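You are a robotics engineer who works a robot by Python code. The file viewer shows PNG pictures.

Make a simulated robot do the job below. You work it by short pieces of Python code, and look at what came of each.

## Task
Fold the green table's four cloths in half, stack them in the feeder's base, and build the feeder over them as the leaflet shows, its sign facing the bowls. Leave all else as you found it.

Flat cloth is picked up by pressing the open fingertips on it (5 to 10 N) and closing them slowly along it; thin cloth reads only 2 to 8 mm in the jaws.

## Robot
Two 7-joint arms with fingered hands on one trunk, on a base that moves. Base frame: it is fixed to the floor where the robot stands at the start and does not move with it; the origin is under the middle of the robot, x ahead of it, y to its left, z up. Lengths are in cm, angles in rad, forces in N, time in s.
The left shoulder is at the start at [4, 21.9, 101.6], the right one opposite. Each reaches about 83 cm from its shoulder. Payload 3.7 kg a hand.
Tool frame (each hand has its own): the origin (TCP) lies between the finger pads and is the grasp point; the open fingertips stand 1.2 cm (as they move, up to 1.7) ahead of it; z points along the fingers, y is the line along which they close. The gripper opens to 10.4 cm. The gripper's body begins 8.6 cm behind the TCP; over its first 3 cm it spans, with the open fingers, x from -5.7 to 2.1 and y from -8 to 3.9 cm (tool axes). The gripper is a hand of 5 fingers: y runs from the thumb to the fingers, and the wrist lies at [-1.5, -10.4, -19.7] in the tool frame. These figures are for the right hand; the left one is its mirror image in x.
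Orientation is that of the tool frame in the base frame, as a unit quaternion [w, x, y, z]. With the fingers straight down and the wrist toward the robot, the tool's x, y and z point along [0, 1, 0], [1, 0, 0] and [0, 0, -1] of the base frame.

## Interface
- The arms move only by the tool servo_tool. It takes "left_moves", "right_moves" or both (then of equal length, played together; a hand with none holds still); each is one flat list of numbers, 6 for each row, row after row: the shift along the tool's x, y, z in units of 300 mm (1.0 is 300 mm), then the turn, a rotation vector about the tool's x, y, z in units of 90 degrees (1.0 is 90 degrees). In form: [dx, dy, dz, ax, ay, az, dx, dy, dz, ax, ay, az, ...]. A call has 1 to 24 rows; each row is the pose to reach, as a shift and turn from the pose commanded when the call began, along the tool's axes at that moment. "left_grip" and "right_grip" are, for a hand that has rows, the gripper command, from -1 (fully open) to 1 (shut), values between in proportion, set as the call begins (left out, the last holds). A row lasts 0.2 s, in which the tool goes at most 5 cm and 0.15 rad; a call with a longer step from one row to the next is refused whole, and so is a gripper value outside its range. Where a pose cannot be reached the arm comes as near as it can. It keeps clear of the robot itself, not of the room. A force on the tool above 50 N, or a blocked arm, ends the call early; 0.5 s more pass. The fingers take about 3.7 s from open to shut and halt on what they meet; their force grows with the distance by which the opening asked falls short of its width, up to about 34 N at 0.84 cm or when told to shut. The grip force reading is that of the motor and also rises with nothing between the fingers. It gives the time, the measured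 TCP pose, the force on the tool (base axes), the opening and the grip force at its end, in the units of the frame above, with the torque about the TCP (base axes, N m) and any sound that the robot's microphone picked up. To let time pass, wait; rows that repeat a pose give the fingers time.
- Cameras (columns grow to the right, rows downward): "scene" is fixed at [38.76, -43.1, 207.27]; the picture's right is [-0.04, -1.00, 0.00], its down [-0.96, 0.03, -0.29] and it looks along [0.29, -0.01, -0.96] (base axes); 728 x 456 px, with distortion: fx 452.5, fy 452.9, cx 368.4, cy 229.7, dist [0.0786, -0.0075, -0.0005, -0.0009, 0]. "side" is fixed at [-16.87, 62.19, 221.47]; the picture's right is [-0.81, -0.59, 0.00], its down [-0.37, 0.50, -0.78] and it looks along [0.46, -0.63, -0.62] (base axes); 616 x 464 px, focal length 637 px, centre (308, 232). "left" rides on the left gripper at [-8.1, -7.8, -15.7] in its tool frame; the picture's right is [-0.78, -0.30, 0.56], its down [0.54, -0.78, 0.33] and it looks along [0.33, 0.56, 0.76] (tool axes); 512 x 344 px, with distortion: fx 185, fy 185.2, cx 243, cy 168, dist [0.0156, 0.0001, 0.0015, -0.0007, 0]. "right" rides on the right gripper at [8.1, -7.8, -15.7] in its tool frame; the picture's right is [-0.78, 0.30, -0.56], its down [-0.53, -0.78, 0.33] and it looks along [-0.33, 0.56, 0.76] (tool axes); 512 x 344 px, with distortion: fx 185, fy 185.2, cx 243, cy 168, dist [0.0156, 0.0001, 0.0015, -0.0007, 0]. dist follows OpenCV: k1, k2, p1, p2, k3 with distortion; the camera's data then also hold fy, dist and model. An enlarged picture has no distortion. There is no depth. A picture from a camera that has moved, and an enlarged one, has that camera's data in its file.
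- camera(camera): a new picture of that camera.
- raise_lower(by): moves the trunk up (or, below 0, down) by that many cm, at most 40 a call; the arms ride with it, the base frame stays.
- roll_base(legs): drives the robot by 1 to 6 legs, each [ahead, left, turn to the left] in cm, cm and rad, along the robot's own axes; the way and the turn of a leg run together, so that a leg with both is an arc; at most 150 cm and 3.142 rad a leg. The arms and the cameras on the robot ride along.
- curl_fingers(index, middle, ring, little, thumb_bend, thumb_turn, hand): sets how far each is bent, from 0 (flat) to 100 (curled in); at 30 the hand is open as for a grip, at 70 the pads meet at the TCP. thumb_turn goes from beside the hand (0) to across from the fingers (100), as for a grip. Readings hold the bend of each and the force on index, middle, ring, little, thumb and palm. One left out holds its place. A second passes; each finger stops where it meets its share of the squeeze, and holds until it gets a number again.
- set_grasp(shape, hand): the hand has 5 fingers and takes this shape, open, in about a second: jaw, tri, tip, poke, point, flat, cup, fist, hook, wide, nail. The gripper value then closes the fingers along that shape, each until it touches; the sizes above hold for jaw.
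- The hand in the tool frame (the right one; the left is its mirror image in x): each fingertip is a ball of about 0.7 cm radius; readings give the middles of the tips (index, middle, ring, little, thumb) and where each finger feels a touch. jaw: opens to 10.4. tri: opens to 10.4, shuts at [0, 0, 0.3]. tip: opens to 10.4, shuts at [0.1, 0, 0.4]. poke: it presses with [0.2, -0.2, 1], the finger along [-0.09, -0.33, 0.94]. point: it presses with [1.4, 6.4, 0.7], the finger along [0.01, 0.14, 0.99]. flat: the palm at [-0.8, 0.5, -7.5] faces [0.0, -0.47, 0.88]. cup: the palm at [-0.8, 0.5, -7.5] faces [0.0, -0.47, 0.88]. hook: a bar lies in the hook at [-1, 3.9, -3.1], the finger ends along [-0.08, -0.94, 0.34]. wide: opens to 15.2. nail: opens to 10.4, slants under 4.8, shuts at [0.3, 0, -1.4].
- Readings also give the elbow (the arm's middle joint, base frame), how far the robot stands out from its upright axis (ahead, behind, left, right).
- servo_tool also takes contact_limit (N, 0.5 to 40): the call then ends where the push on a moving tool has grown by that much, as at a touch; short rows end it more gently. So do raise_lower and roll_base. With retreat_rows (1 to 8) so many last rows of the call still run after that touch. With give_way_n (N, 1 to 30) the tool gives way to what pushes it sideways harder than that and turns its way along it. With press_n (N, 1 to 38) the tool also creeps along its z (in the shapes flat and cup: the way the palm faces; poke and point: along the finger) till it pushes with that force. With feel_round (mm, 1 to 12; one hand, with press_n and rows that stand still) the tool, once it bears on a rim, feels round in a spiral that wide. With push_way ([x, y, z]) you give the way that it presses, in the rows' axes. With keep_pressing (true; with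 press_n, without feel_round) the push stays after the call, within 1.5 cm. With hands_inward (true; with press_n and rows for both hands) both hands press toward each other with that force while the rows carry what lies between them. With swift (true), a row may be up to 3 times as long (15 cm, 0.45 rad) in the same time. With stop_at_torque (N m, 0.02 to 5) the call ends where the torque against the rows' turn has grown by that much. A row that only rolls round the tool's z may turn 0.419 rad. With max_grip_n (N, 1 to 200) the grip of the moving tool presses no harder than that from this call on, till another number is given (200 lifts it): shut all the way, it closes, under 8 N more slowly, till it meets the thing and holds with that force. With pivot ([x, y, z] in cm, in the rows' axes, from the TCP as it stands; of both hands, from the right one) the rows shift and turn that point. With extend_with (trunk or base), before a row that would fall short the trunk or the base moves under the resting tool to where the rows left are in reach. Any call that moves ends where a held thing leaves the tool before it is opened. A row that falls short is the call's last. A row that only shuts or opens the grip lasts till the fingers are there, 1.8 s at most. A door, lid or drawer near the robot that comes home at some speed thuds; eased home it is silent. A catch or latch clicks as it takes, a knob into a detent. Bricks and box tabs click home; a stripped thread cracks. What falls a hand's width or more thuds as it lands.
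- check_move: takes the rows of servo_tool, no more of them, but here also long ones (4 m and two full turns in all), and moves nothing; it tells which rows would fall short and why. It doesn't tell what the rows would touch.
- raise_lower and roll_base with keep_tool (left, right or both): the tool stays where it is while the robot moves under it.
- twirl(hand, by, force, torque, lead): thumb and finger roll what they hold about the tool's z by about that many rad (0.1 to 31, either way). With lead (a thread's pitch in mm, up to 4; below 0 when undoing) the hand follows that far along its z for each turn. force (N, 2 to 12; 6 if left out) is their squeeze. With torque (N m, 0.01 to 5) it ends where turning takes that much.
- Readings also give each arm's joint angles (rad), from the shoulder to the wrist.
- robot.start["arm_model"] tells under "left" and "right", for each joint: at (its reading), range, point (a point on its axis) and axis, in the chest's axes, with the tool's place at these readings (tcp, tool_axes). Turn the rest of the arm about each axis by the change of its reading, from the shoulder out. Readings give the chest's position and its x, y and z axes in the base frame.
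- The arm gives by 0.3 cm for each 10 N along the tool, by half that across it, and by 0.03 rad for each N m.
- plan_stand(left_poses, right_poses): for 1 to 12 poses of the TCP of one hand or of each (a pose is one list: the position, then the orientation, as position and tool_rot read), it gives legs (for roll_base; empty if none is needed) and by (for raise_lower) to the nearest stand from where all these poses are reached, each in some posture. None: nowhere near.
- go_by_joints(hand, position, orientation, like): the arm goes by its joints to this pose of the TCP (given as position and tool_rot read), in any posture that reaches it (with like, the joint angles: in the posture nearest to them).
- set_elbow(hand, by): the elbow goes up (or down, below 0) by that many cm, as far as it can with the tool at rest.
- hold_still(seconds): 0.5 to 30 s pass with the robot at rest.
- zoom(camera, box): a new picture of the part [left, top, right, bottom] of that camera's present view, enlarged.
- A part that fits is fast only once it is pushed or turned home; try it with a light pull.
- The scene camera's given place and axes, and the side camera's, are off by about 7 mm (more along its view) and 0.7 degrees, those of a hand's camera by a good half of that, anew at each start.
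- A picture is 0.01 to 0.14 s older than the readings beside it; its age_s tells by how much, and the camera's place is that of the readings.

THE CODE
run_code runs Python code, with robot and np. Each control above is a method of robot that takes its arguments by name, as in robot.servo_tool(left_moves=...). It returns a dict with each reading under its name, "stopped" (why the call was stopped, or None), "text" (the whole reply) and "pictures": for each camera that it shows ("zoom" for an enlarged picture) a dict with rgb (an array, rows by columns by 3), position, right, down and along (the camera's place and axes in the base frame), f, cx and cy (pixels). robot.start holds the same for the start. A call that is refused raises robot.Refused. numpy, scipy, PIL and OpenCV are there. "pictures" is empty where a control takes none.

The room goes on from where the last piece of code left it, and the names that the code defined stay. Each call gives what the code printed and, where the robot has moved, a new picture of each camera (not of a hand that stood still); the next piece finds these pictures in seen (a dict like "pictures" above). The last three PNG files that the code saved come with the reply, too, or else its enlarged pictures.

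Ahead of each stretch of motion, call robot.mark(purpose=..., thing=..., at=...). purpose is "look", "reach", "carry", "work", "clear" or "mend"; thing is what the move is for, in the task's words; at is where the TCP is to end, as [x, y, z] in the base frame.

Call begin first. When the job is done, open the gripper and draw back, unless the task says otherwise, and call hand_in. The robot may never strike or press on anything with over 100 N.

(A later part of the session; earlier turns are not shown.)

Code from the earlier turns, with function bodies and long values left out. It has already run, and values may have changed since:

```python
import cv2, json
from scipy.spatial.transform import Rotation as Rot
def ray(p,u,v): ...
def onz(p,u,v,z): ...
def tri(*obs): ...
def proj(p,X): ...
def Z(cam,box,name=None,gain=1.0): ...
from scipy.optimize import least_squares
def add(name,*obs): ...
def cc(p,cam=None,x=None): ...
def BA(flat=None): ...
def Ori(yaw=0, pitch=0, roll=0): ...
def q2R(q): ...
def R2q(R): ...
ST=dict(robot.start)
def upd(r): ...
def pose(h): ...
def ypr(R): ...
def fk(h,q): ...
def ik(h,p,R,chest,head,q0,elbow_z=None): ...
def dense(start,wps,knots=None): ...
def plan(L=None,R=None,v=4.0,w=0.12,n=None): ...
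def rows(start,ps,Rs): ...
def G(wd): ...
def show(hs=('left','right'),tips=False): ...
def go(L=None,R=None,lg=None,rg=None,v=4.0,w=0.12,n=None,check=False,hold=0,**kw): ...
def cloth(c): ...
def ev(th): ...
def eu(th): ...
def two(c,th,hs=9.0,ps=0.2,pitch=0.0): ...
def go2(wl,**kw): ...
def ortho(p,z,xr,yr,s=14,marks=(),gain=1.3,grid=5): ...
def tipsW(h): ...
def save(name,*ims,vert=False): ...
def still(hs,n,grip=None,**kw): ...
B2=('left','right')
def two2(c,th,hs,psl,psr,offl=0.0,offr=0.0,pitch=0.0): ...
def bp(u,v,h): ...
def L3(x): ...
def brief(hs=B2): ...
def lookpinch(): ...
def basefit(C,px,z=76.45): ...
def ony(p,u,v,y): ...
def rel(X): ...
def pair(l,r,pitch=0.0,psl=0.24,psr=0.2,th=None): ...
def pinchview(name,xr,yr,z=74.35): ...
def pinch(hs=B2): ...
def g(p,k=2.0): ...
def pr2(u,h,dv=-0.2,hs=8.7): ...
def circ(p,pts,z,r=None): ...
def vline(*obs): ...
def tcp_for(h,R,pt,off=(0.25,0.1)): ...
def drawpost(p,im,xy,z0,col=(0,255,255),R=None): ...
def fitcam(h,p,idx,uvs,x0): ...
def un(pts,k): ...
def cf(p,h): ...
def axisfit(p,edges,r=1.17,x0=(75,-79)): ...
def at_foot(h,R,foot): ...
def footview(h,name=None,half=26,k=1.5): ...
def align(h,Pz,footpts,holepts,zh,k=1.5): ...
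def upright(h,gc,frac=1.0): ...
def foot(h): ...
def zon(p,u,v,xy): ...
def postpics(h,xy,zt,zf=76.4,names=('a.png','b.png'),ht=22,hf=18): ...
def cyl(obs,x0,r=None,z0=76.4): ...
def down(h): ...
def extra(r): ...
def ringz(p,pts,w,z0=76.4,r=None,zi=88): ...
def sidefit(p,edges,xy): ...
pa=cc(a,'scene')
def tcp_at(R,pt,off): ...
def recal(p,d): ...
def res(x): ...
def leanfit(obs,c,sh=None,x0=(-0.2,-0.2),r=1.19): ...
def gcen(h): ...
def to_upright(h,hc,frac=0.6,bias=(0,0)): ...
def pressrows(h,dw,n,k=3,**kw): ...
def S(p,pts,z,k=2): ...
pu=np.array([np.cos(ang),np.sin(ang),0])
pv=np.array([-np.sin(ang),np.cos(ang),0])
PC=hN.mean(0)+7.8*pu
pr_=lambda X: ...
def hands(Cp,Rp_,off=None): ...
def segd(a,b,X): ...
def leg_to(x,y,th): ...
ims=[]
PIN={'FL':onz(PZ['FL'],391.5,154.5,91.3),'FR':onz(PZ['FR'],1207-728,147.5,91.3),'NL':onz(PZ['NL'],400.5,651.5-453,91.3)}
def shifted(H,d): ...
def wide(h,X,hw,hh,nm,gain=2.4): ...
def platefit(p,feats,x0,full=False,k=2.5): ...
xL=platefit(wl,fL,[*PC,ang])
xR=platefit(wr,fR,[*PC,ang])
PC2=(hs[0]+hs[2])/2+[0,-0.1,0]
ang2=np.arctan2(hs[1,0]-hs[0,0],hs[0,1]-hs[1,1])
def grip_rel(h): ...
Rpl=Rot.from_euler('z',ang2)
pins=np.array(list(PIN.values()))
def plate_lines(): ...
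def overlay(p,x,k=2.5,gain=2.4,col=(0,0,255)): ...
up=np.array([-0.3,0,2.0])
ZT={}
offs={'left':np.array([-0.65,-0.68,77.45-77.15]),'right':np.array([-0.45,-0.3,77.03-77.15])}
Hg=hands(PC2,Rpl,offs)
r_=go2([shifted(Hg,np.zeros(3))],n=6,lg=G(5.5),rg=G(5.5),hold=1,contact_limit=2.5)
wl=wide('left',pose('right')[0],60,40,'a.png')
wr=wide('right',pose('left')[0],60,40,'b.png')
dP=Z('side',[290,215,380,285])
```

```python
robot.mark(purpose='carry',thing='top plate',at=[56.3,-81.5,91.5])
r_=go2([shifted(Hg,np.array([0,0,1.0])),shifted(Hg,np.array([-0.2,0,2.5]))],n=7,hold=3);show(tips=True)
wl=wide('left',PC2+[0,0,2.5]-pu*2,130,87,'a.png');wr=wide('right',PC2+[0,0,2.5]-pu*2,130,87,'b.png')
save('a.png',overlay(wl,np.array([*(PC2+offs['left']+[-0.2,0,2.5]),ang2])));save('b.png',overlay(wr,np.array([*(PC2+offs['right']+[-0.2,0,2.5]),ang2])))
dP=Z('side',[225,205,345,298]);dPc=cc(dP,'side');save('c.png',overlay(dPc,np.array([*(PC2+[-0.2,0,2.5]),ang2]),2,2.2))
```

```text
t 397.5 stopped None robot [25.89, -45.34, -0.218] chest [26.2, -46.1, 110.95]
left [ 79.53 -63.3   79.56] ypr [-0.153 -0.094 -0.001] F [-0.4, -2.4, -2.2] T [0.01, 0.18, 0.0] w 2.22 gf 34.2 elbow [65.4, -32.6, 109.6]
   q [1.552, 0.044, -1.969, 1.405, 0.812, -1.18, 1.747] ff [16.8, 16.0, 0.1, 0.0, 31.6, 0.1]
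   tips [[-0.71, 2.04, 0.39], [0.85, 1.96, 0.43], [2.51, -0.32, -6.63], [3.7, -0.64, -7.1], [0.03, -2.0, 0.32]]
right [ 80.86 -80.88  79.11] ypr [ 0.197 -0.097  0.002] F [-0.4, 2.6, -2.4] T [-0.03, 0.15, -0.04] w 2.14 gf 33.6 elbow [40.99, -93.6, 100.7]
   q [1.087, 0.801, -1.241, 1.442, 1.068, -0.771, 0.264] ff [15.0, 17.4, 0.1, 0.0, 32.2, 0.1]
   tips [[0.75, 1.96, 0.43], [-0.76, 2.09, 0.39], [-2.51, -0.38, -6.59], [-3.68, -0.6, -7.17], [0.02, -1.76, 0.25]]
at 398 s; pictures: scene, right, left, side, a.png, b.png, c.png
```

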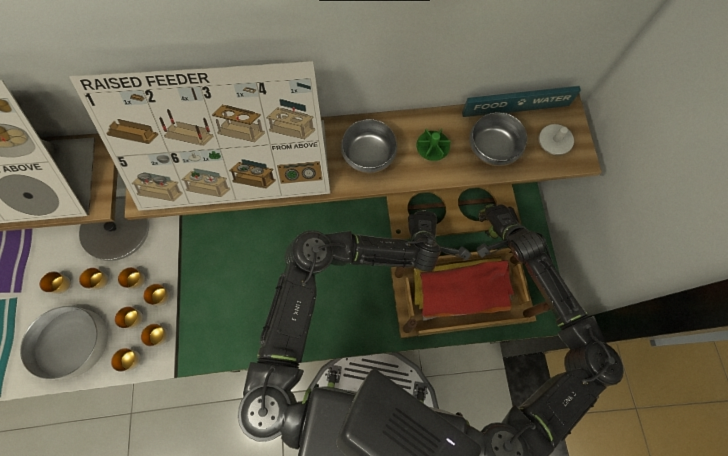

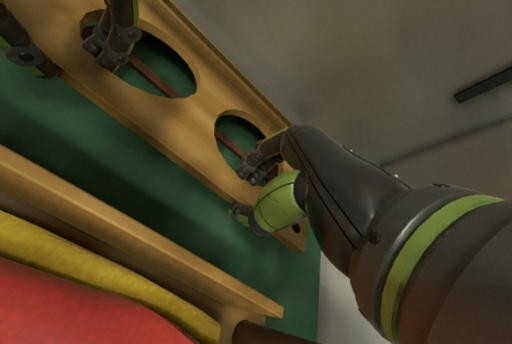

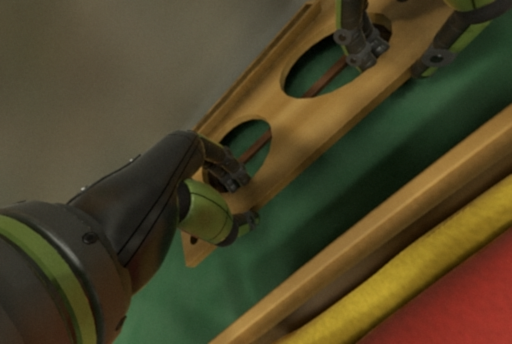

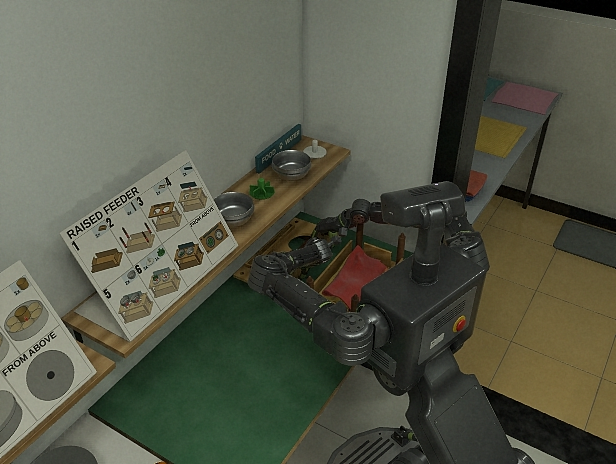

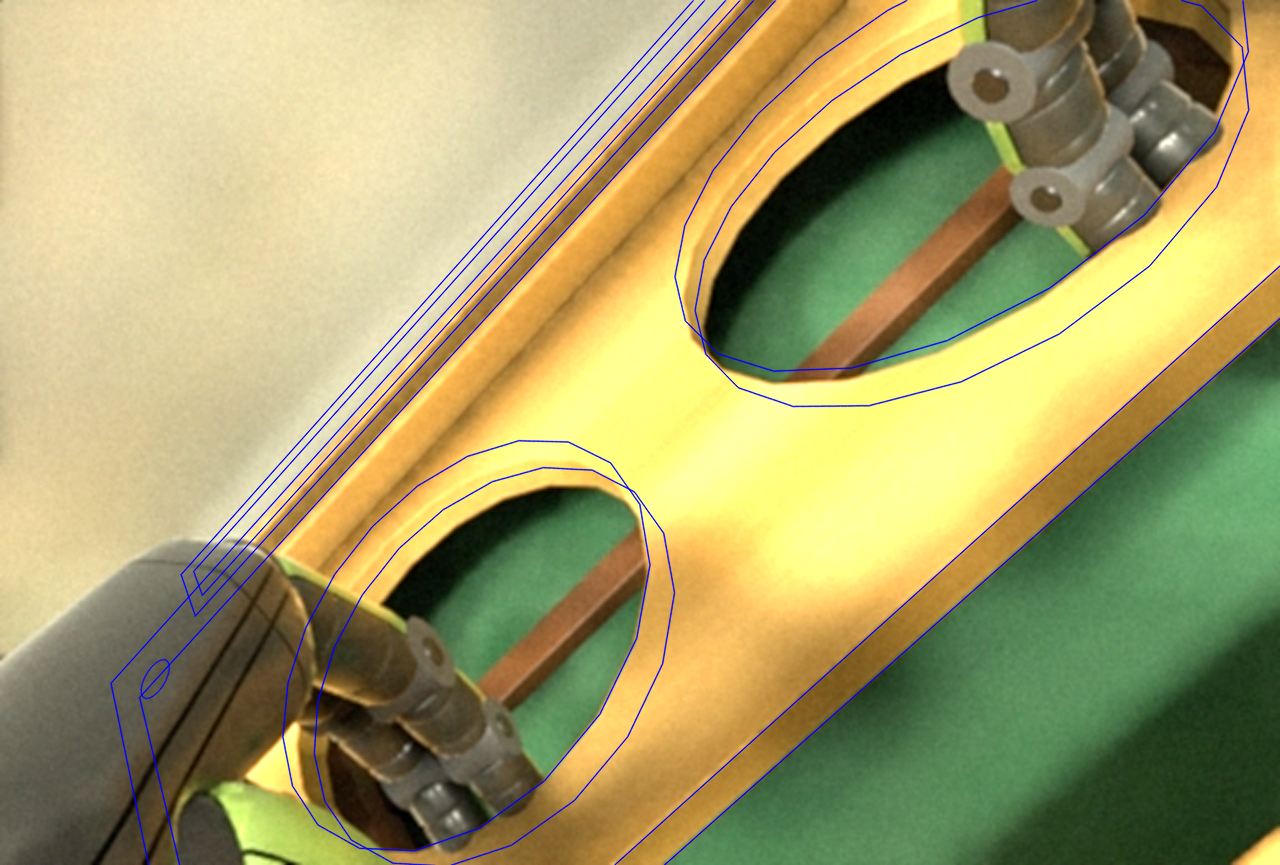

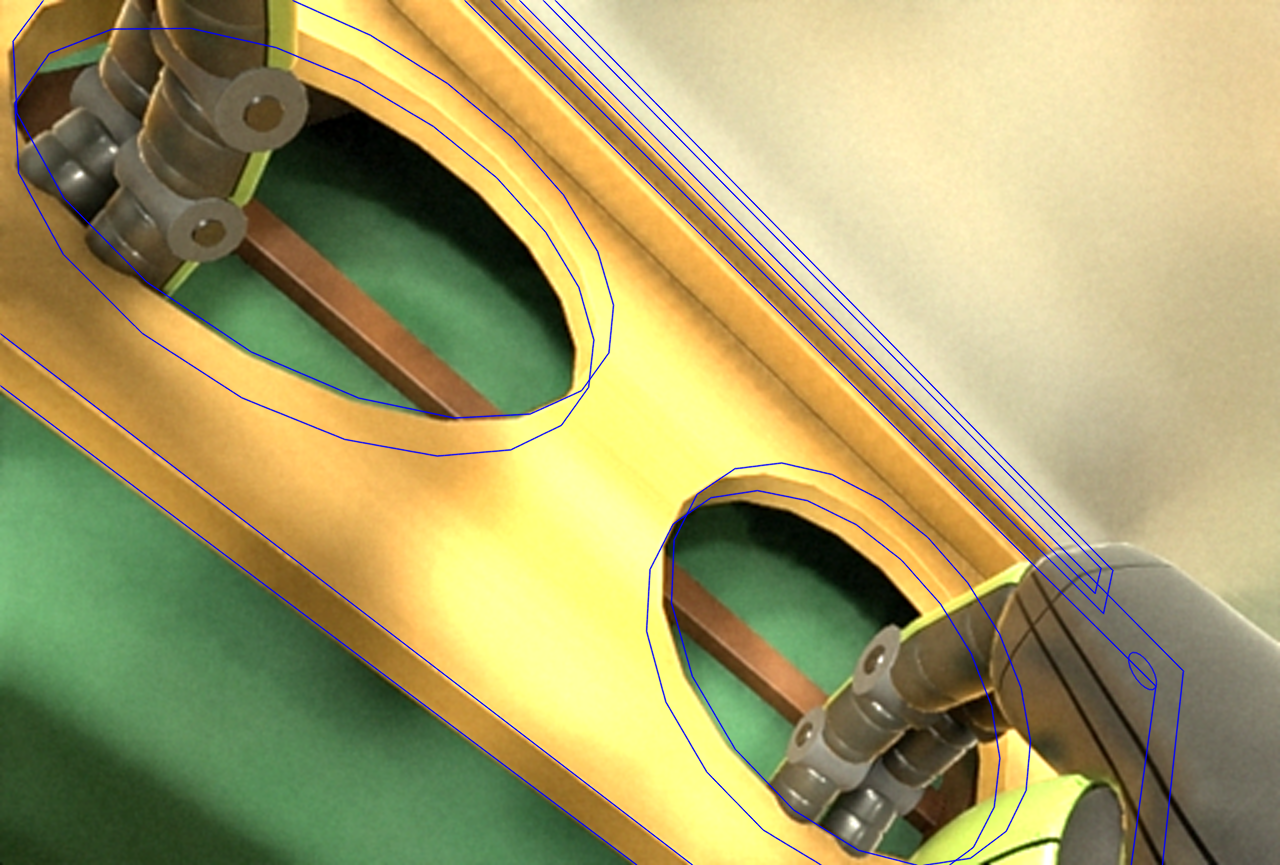

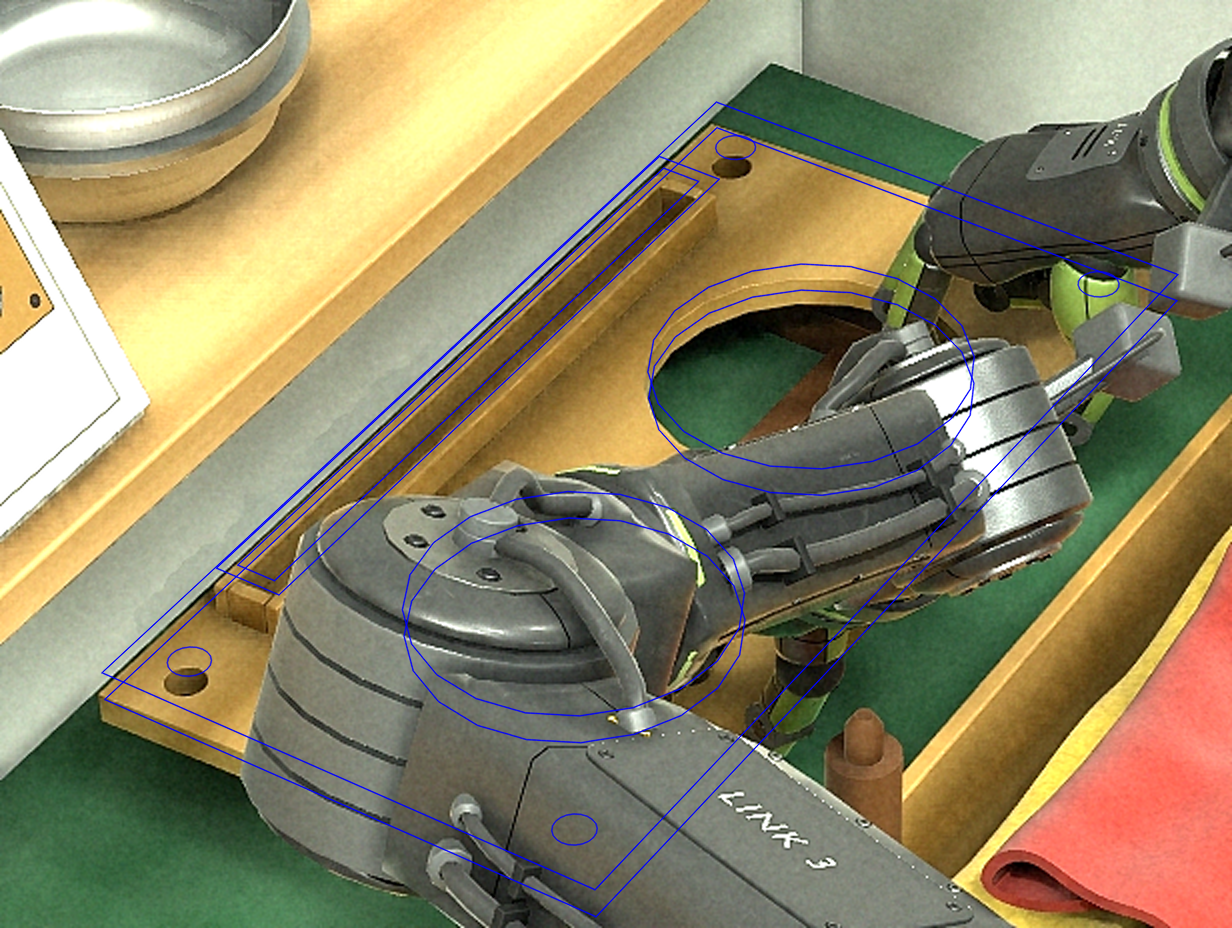

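```python
b1=Z('side',[235,268,255,283]);upd(robot.hold_still(seconds=2.0));b2=Z('side',[235,268,255,283]);show(tips=True)
save('a.png',g(b1,2.3),g(b2,2.3))
GL=(Hg['left'][0]+Hg['right'][0])/2
def rigid(d,pit=0.0,yaw=0.0,rol=0.0):
    Rd=Rot.from_euler('z',yaw)*Rot.from_rotvec(pv*pit+pu*rol)
    return tuple((GL+np.array(d)+Rd.apply(Hg[h][0]-GL),Rd*Hg[h][1]) for h in B2)
pc_=pins.mean(0);angT=np.arctan2((PIN['NR']+PIN['FR']-PIN['NL']-PIN['FL'])[0],(PIN['NL']+PIN['FL']-PIN['NR']-PIN['FR'])[1]);print(pc_,angT)
GLba=PC2-8.6*pu+pv*((GL-(offs['left']+offs['right'])/2-PC2)@pv)
tgt=pc_+Rot.from_euler('z',angT-ang2).apply(GLba-PC2);dT=tgt-GLba;print(dT,angT-ang2)
Car=[rigid((-1.2,0,7),-0.04),rigid((-3.5,0,12.5),-0.06),rigid((-5.5,0,16.8),-0.07),rigid((-10,-0.2,17.8),-0.07,0.005),rigid((dT[0]+5,dT[1],17.6),-0.065,angT-ang2),rigid((dT[0],dT[1],16.2),-0.055,angT-ang2)]
go2(Car,check=True)
```

```text
t 399.5 stopped None robot [25.89, -45.34, -0.218] chest [26.2, -46.1, 110.95]
left [ 79.5  -63.41  79.58] ypr [-0.156 -0.094 -0.004] F [-0.4, -5.7, -2.3] T [0.02, 0.21, -0.21] w 2.26 gf 34.2 elbow [65.39, -32.7, 109.6]
   q [1.552, 0.042, -1.969, 1.403, 0.812, -1.178, 1.747] ff [15.7, 22.7, 0.0, 0.0, 33.2, 0.0]
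   tips [[-0.7, 1.91, 0.43], [1.18, 1.92, 0.36], [2.51, -0.32, -6.63], [3.7, -0.64, -7.1], [0.1, -2.01, 0.19]]
right [ 80.88 -80.69  79.12] ypr [ 0.2   -0.097  0.004] F [-0.1, 5.9, -2.3] T [-0.02, 0.14, 0.07] w 2.26 gf 34.2 elbow [41.1, -93.61, 100.7]
   q [1.087, 0.799, -1.241, 1.443, 1.072, -0.771, 0.26] ff [17.2, 20.9, 0.1, 0.0, 32.9, 0.1]
   tips [[0.75, 1.96, 0.43], [-1.32, 2.01, 0.42], [-2.51, -0.38, -6.59], [-3.68, -0.6, -7.17], [-0.14, -1.83, 0.19]]
[ 62.062 -72.317  91.3  ] 0.09392289215027022
[-27.354  -1.16   14.15 ] 0.024888340011645804
12 rows; every row is in reach
left fingertips at the last pose, as now bent (base frame): [[53.9, -65.3, 92.9], [54.2, -63.5, 92.9], [50.8, -61.8, 99.4], [50.7, -60.6, 99.9], [50.1, -64.1, 92.4]]
right fingertips at the last pose, as now bent (base frame): [[55.6, -81.0, 92.6], [56.1, -83.0, 92.7], [52.9, -84.9, 99.2], [52.8, -86.1, 99.7], [52.1, -82.7, 92.2]]
at 400 s; pictures: scene, side, a.png
```

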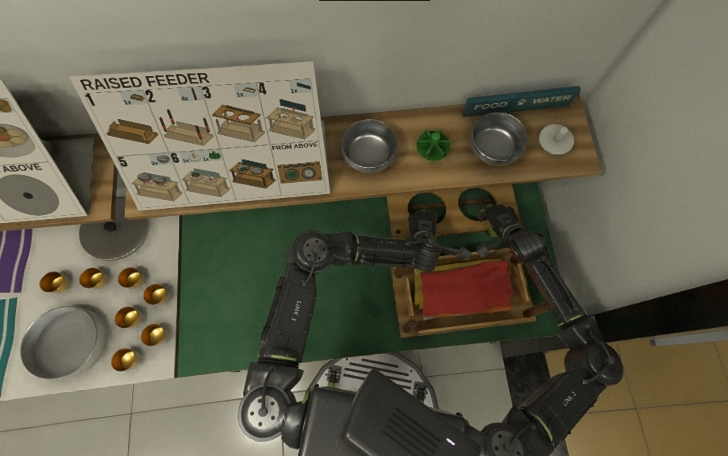

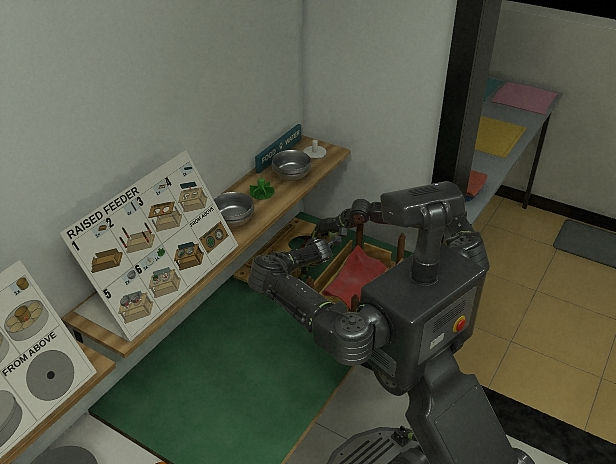

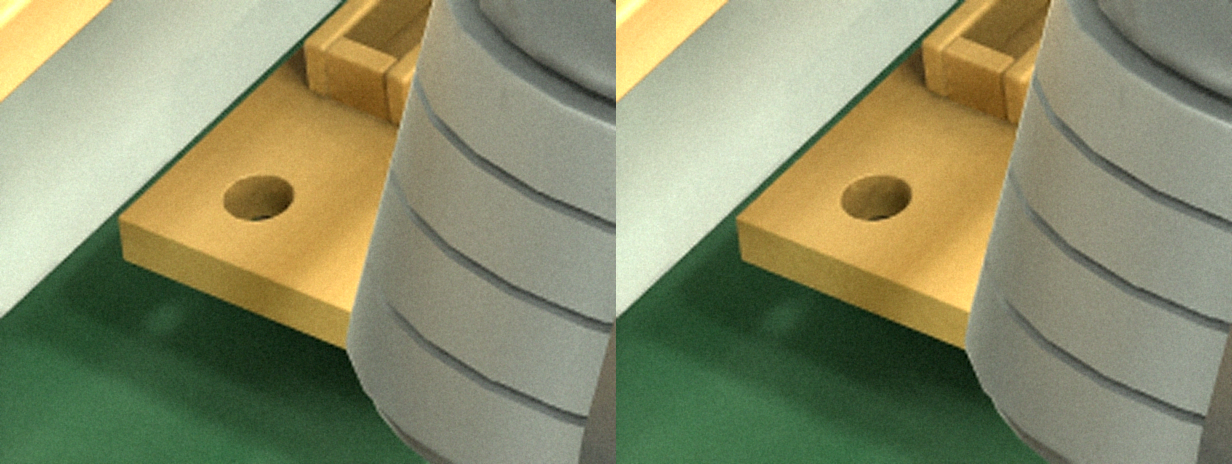

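```python
Hg={'left':(Hg['left'][0]+[0,-0.13,0],Hg['left'][1]),'right':(Hg['right'][0]+[0,0.13,0],Hg['right'][1])}
Car=[rigid((-1.2,0,7),-0.04),rigid((-3.5,0,12.5),-0.06),rigid((-5.5,0,16.8),-0.07),rigid((-10,-0.2,17.8),-0.07,0.005),rigid((dT[0]+5,dT[1],17.6),-0.068,angT-ang2),rigid((dT[0],dT[1],16.3),-0.062,angT-ang2)]
r_=go2(Car,v=2.2,hold=2);show(tips=True)
sP=Z('scene',[385,232,565,345]);sPc=cc(sP,'scene');xn=np.array([pc_[0],pc_[1],93.45,angT]);save('a.png',overlay(sPc,xn,2,1.8))
dP=Z('side',[295,205,425,320]);dPc=cc(dP,'side');save('b.png',overlay(dPc,xn,2,2.2))
```

```text
t 404.4 stopped None robot [25.89, -45.34, -0.218] chest [25.91, -46.17, 111.01]
left [ 51.97 -64.49  93.05] ypr [-0.119 -0.171  0.012] F [-0.5, 1.2, -2.4] T [0.05, 0.23, 0.11] w 2.21 gf 33.9 elbow [60.28, -42.8, 117.39]
   q [1.791, -0.307, -1.665, 2.005, 1.138, -1.943, 2.342] ff [16.1, 16.6, 0.0, 0.0, 32.8, 0.0]
   tips [[-0.7, 1.91, 0.43], [0.95, 1.92, 0.35], [2.51, -0.32, -6.63], [3.7, -0.64, -7.1], [0.15, -1.96, 0.18]]
right [ 53.77 -82.13  92.79] ypr [ 0.218 -0.175 -0.016] F [0.0, -1.2, -2.0] T [-0.03, 0.14, -0.18] w 2.22 gf 33.5 elbow [14.0, -97.8, 113.99]
   q [1.131, 1.796, -1.206, 2.482, 1.243, -0.684, 0.438] ff [16.0, 15.9, 0.0, 0.0, 31.8, 0.0]
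   tips [[0.6, 1.98, 0.29], [-0.68, 1.95, 0.34], [-2.51, -0.38, -6.59], [-3.68, -0.6, -7.17], [-0.23, -1.8, 0.19]]
at 404 s; pictures: scene, right, left, side, a.png, b.png
```

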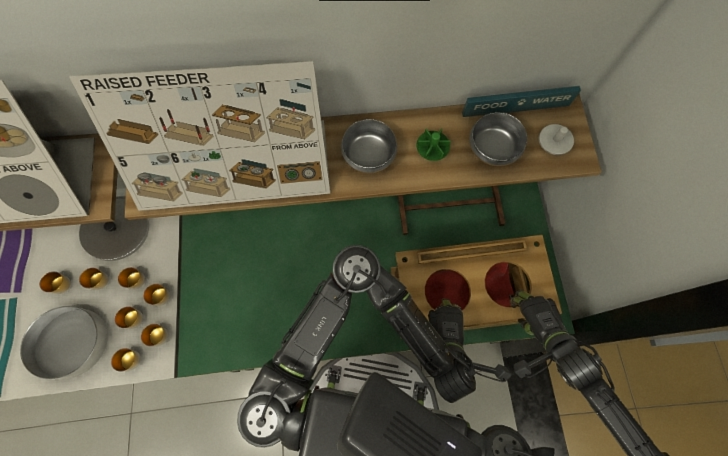

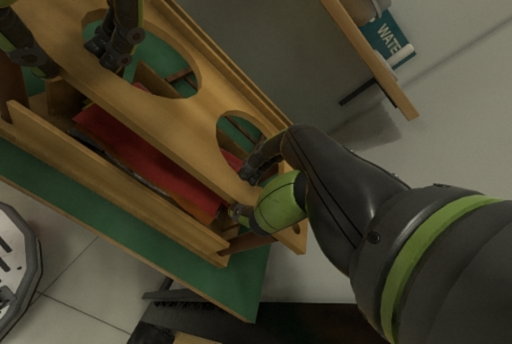

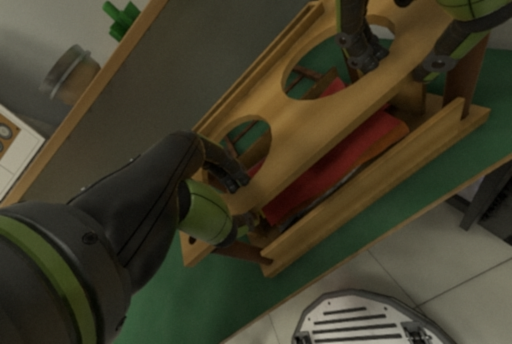

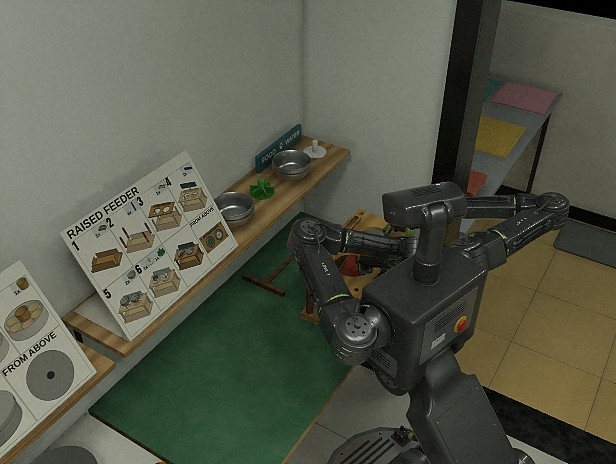

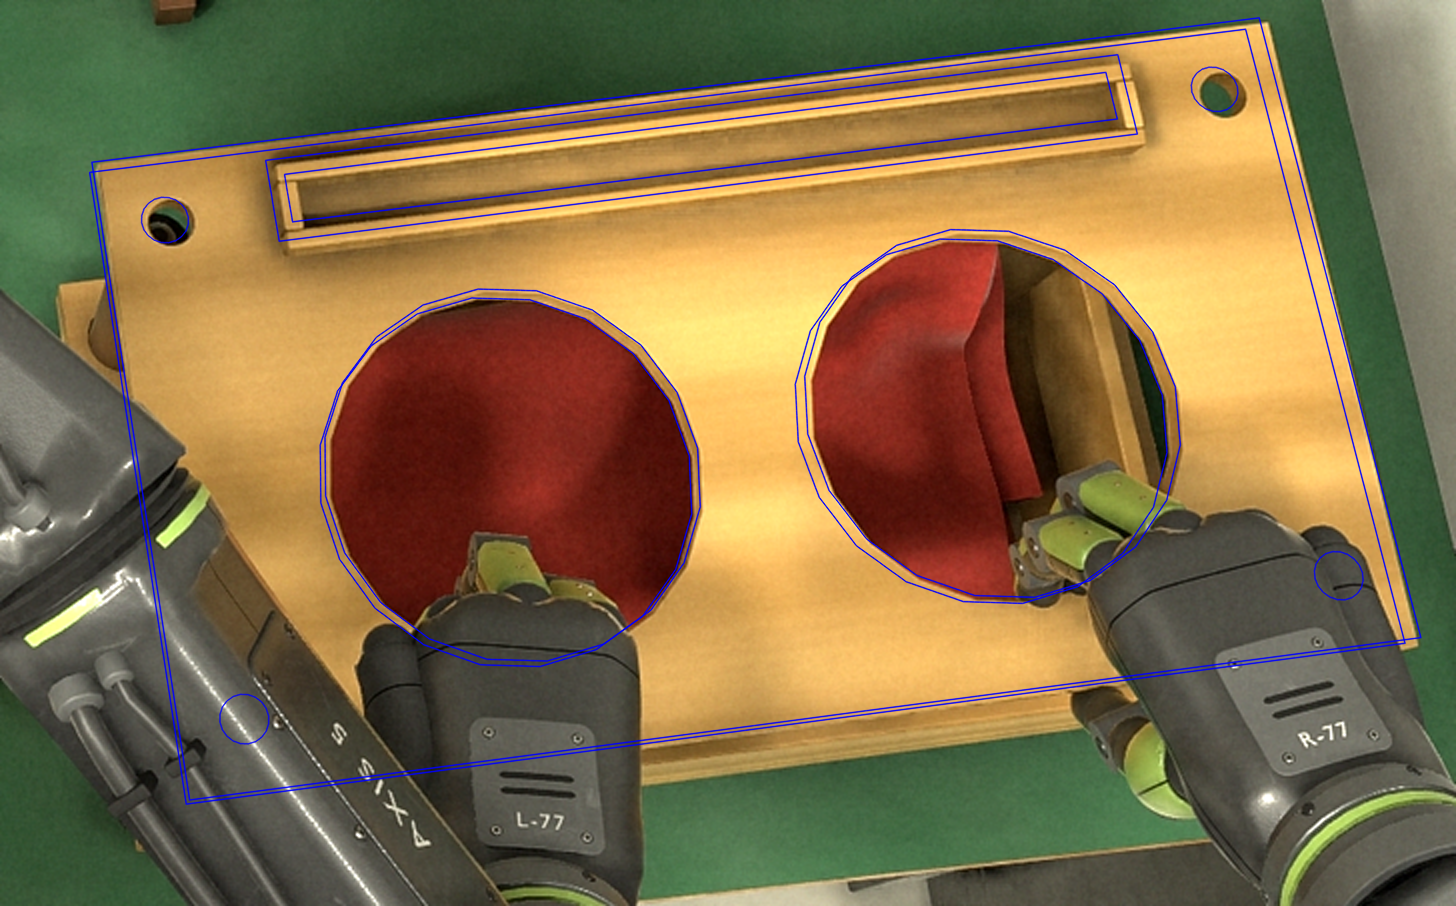

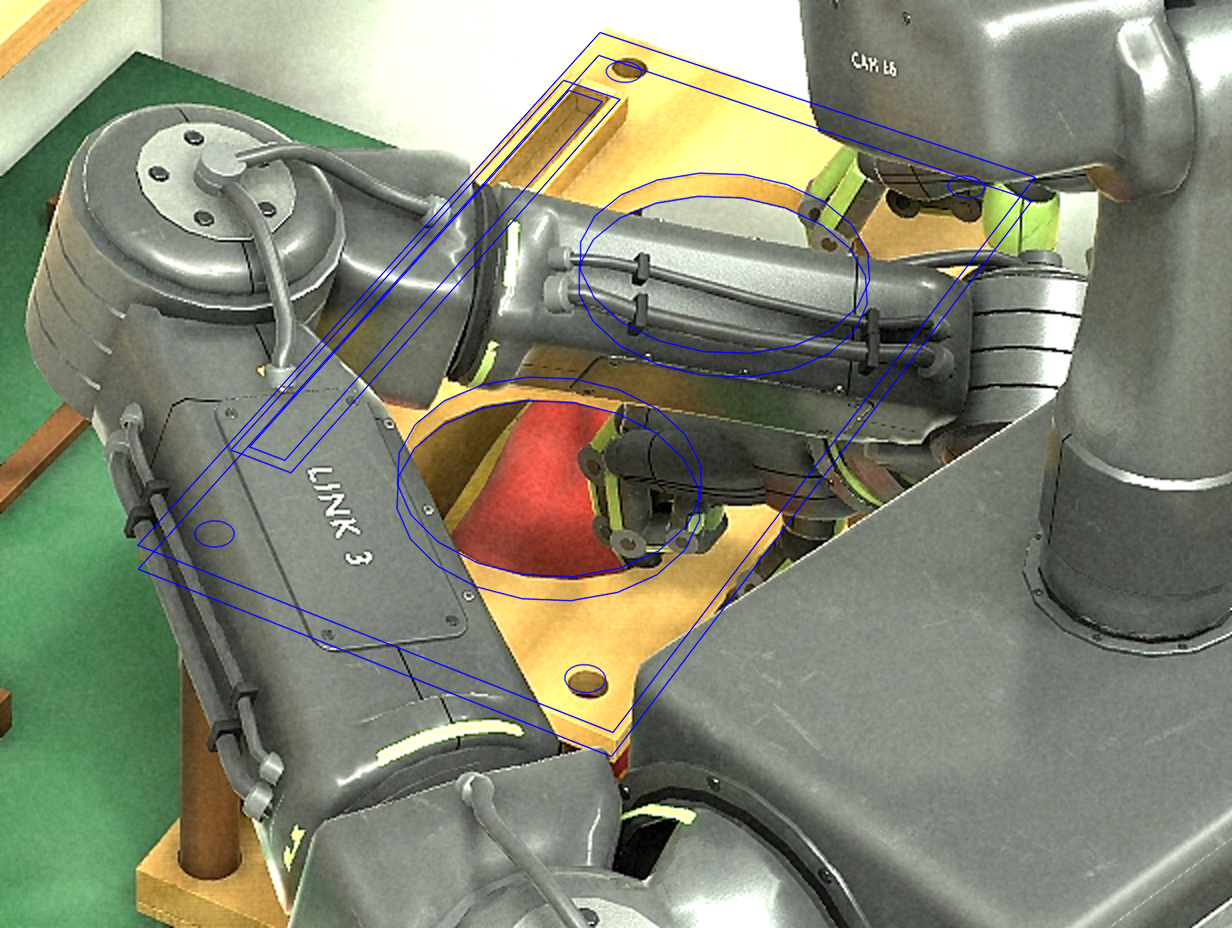

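```python
def posefit(obs,x0):
    def res(x):
        R=Rot.from_euler('ZYX',x[3:]);o_=[]
        for p,k,X,uv in obs:
            Xw=x[:3]+R.apply(X);o,d=ray(p,*un([uv],k)[0]);v_=Xw-o;o_+=list(v_-d*(v_@d))
        return o_
    s=least_squares(res,x0);print(s.x,'res',np.abs(s.fun).max().round(3));return s.x
obs=[(sPc,2,(7.8,16.9,0),(171,221.5)),(sPc,2,(7.8,-16.9,0),(1221.5,94.5)),(sPc,2,(9.95,18.9,0),(96,164)),(sPc,2,(9.95,-18.9,0),(1269,21)),(sPc,2,(-9.95,-18.9,0),(1421,646)),
 (dPc,2,(7.8,-16.9,0),(628,70)),(dPc,2,(-7.8,16.9,0),(587,682)),(dPc,2,(9.95,-18.9,0),(603,32)),(dPc,2,(-9.95,18.9,0),(615,736))]
xp=posefit(obs,[*xn,0,0]);Rx=Rot.from_euler('ZYX',xp[3:])
for k_,X in (('FL',(7.8,16.9,-1.2)),('FR',(7.8,-16.9,-1.2)),('NL',(-7.8,16.9,-1.2)),('NR',(-7.8,-16.9,-1.2))):print(k_,xp[:3]+Rx.apply(X)-PIN[k_])
wl=wide('left',PIN['NL']+[-0.5,-0.5,0.5],36,24,'a.png',2.8);wr=wide('right',PIN['NR']+[-0.4,-0.3,0.3],36,24,'b.png',2.8)
u,v=proj(pa,PIN['FL']+[0,0,1.2])[0];z=Z('scene',[u-8,v-5,u+8,v+5],'c.png',3)
```

```text
[ 61.954 -72.473  93.316   0.091  -0.017   0.   ] res 0.093
FL [-0.032 -0.166  0.956]
FR [-0.03  -0.249  0.94 ]
NL [-0.044 -0.14   0.693]
NR [-0.247 -0.059  0.677]
at 404 s; pictures: a.png, b.png, c.png
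```

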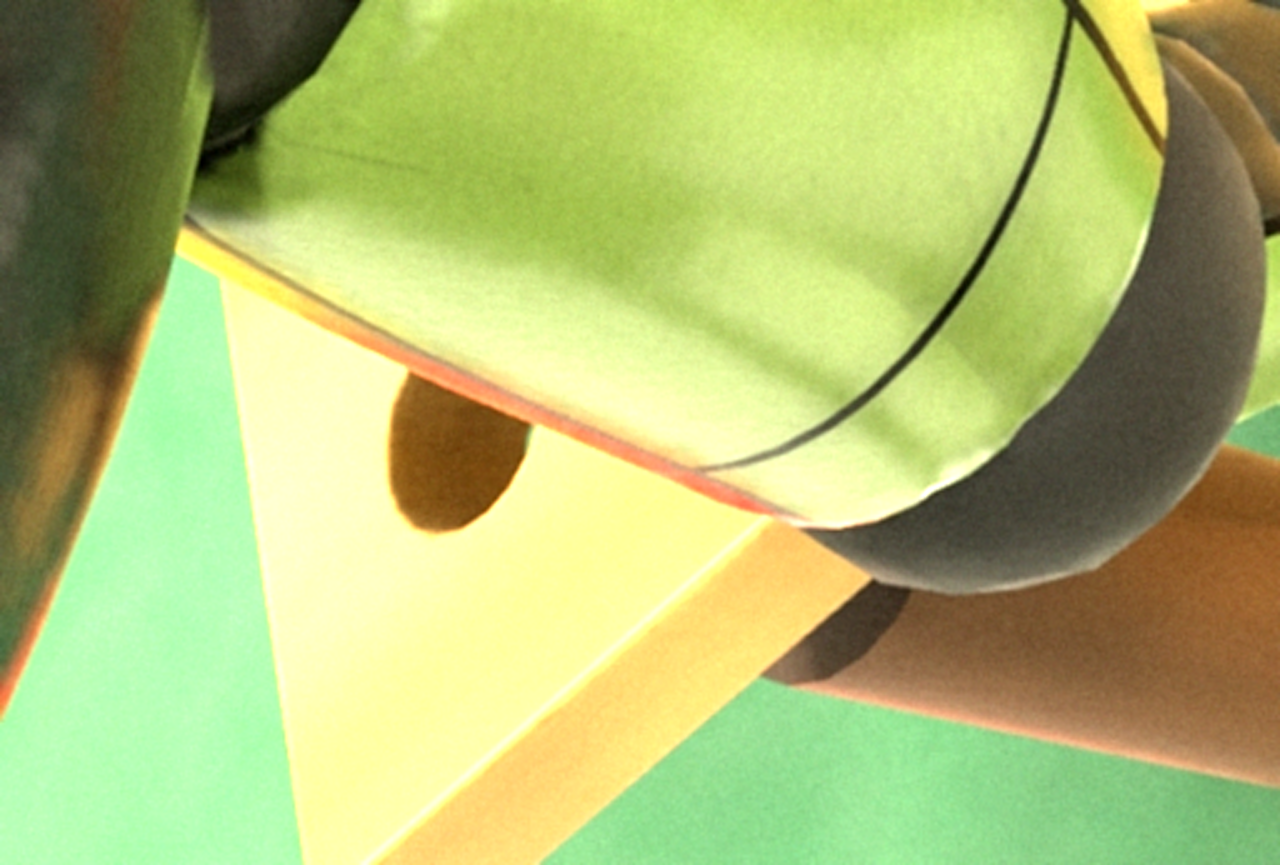

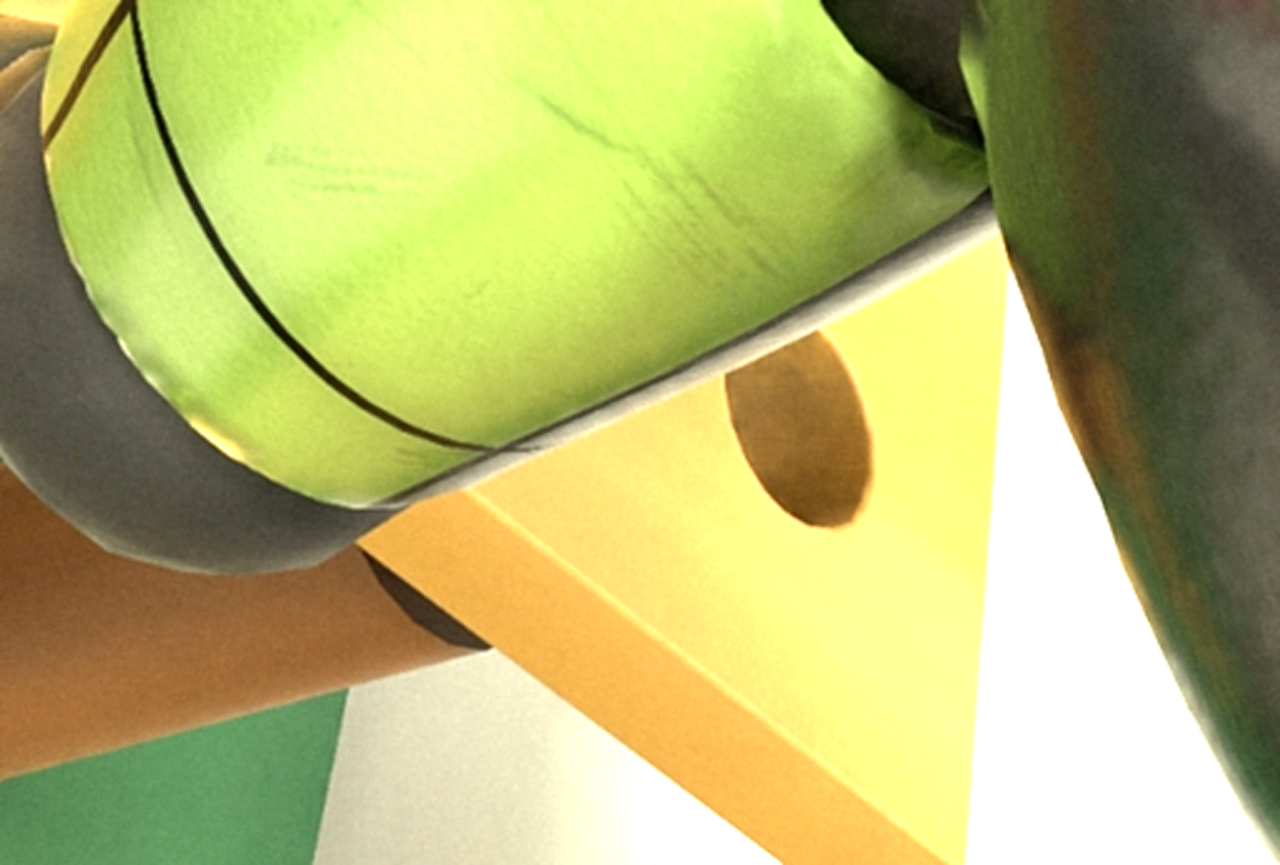

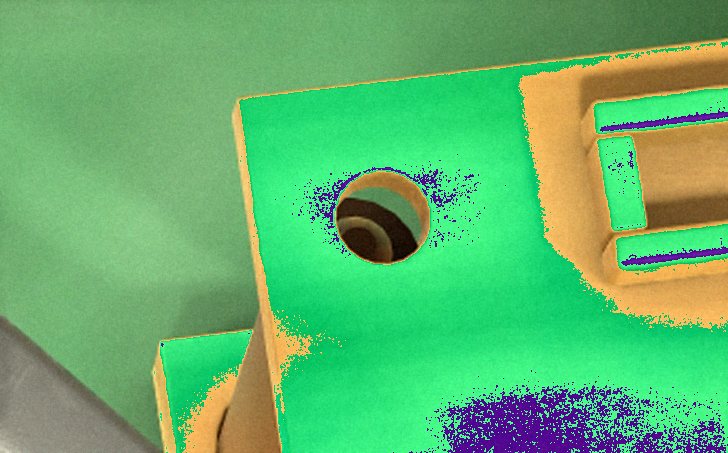

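```python
cur={h:pose(h) for h in B2};GL2=(cur['left'][0]+cur['right'][0])/2
def rig2(d,pit=0.0):
    Rd=Rot.from_rotvec(ev*pit)
    return tuple((GL2+np.array(d)+Rd.apply(cur[h][0]-GL2),Rd*cur[h][1]) for h in B2)
r_=go2([rig2((0.09,0.15,-0.3),0.012),rig2((0.09,0.15,-2.3),0.012)],n=12,contact_limit=3.0);show()
sP=Z('scene',[385,232,565,345]);sPc=cc(sP,'scene');xn=np.array([pc_[0],pc_[1],93.316+pose('left')[0][2]-cur['left'][0][2],angT]);print(xn);save('a.png',overlay(sPc,xn,2,1.8))
dP=Z('side',[295,205,425,320]);dPc=cc(dP,'side');save('b.png',overlay(dPc,xn,2,2.2))
ims=[]
for k_ in ('FL','FR'):
    u,v=proj(pa,PIN[k_]+[0,0,0.6])[0];ims.append(g(Z('scene',[u-8,v-5,u+8,v+5]),1.9))
save('c.png',*ims)
```

```text
Traceback (most recent call last):
  File "code164", line 5, in <module>
    r_=go2([rig2((0.09,0.15,-0.3),0.012),rig2((0.09,0.15,-2.3),0.012)],n=12,contact_limit=3.0);show()
            ~~~~^^^^^^^^^^^^^^^^^^^^^^^^
  File "code164", line 3, in rig2
    Rd=Rot.from_rotvec(ev*pit)
                       ~~^~~~
TypeError: unsupported operand type(s) for *: 'function' and 'float'
at 404 s; pictures: none, as the robot has not moved
```

```python
bu=np.array([np.cos(angT),np.sin(angT),0]);bv=np.array([-np.sin(angT),np.cos(angT),0])
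def rig2(d,pit=0.0):
    Rd=Rot.from_rotvec(bv*pit)
    return tuple((GL2+np.array(d)+Rd.apply(cur[h][0]-GL2),Rd*cur[h][1]) for h in B2)
r_=go2([rig2((0.09,0.15,-0.3),0.012),rig2((0.09,0.15,-2.3),0.012)],n=12,contact_limit=3.0);show()
def plook(z):
    global sPc,dPc
    sP=Z('scene',[385,232,565,345]);sPc=cc(sP,'scene');xn=np.array([pc_[0],pc_[1],z,angT]);print(xn);save('a.png',overlay(sPc,xn,2,1.8))
    dP=Z('side',[295,205,425,320]);dPc=cc(dP,'side');save('b.png',overlay(dPc,xn,2,2.2))
    ims=[]
    for k_ in ('FL','FR','NL','NR'):
        u,v=proj(pa,PIN[k_]+[0,0,0.3])[0];ims.append(g(Z('scene',[u-8,v-5,u+8,v+5]),1.9))
    save('c.png',np.hstack(ims[:2]),np.hstack(ims[2:]),vert=True)
plook(93.316+pose('left')[0][2]-cur['left'][0][2])
```

```text
STOPPED stopped in row 12 (right hand): the force on the tool changed by as much as was asked; the commanded pose now lies on the row's line, as far along as the tool got
t 407.4 stopped stopped in row 12 (right hand): the force on the tool changed by as much as was asked; the commanded pose now lies on the row's line, as far along as the tool got robot [25.89, -45.34, -0.218] chest [25.9, -46.14, 111.01]
left [ 52.05 -64.39  90.89] ypr [-0.119 -0.157  0.014] F [-1.7, 0.7, 0.3] T [0.02, 0.22, 0.02] w 2.19 gf 34.4 elbow [60.5, -42.91, 116.11]
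   q [1.752, -0.309, -1.719, 2.002, 1.103, -1.915, 2.36] ff [14.8, 16.1, 0.0, 0.1, 31.8, 0.1]
right [ 53.79 -81.97  90.68] ypr [ 0.221 -0.16  -0.011] F [1.5, 0.9, -1.4] T [-0.05, 0.12, -0.01] w 2.3 gf 34.0 elbow [14.7, -98.1, 113.7]
   q [1.093, 1.77, -1.253, 2.471, 1.155, -0.653, 0.475] ff [16.6, 17.8, 0.0, 0.0, 31.6, 0.0]
[ 62.062 -72.317  91.156   0.094]
at 407 s; pictures: scene, right, left, side, a.png, b.png, c.png
```

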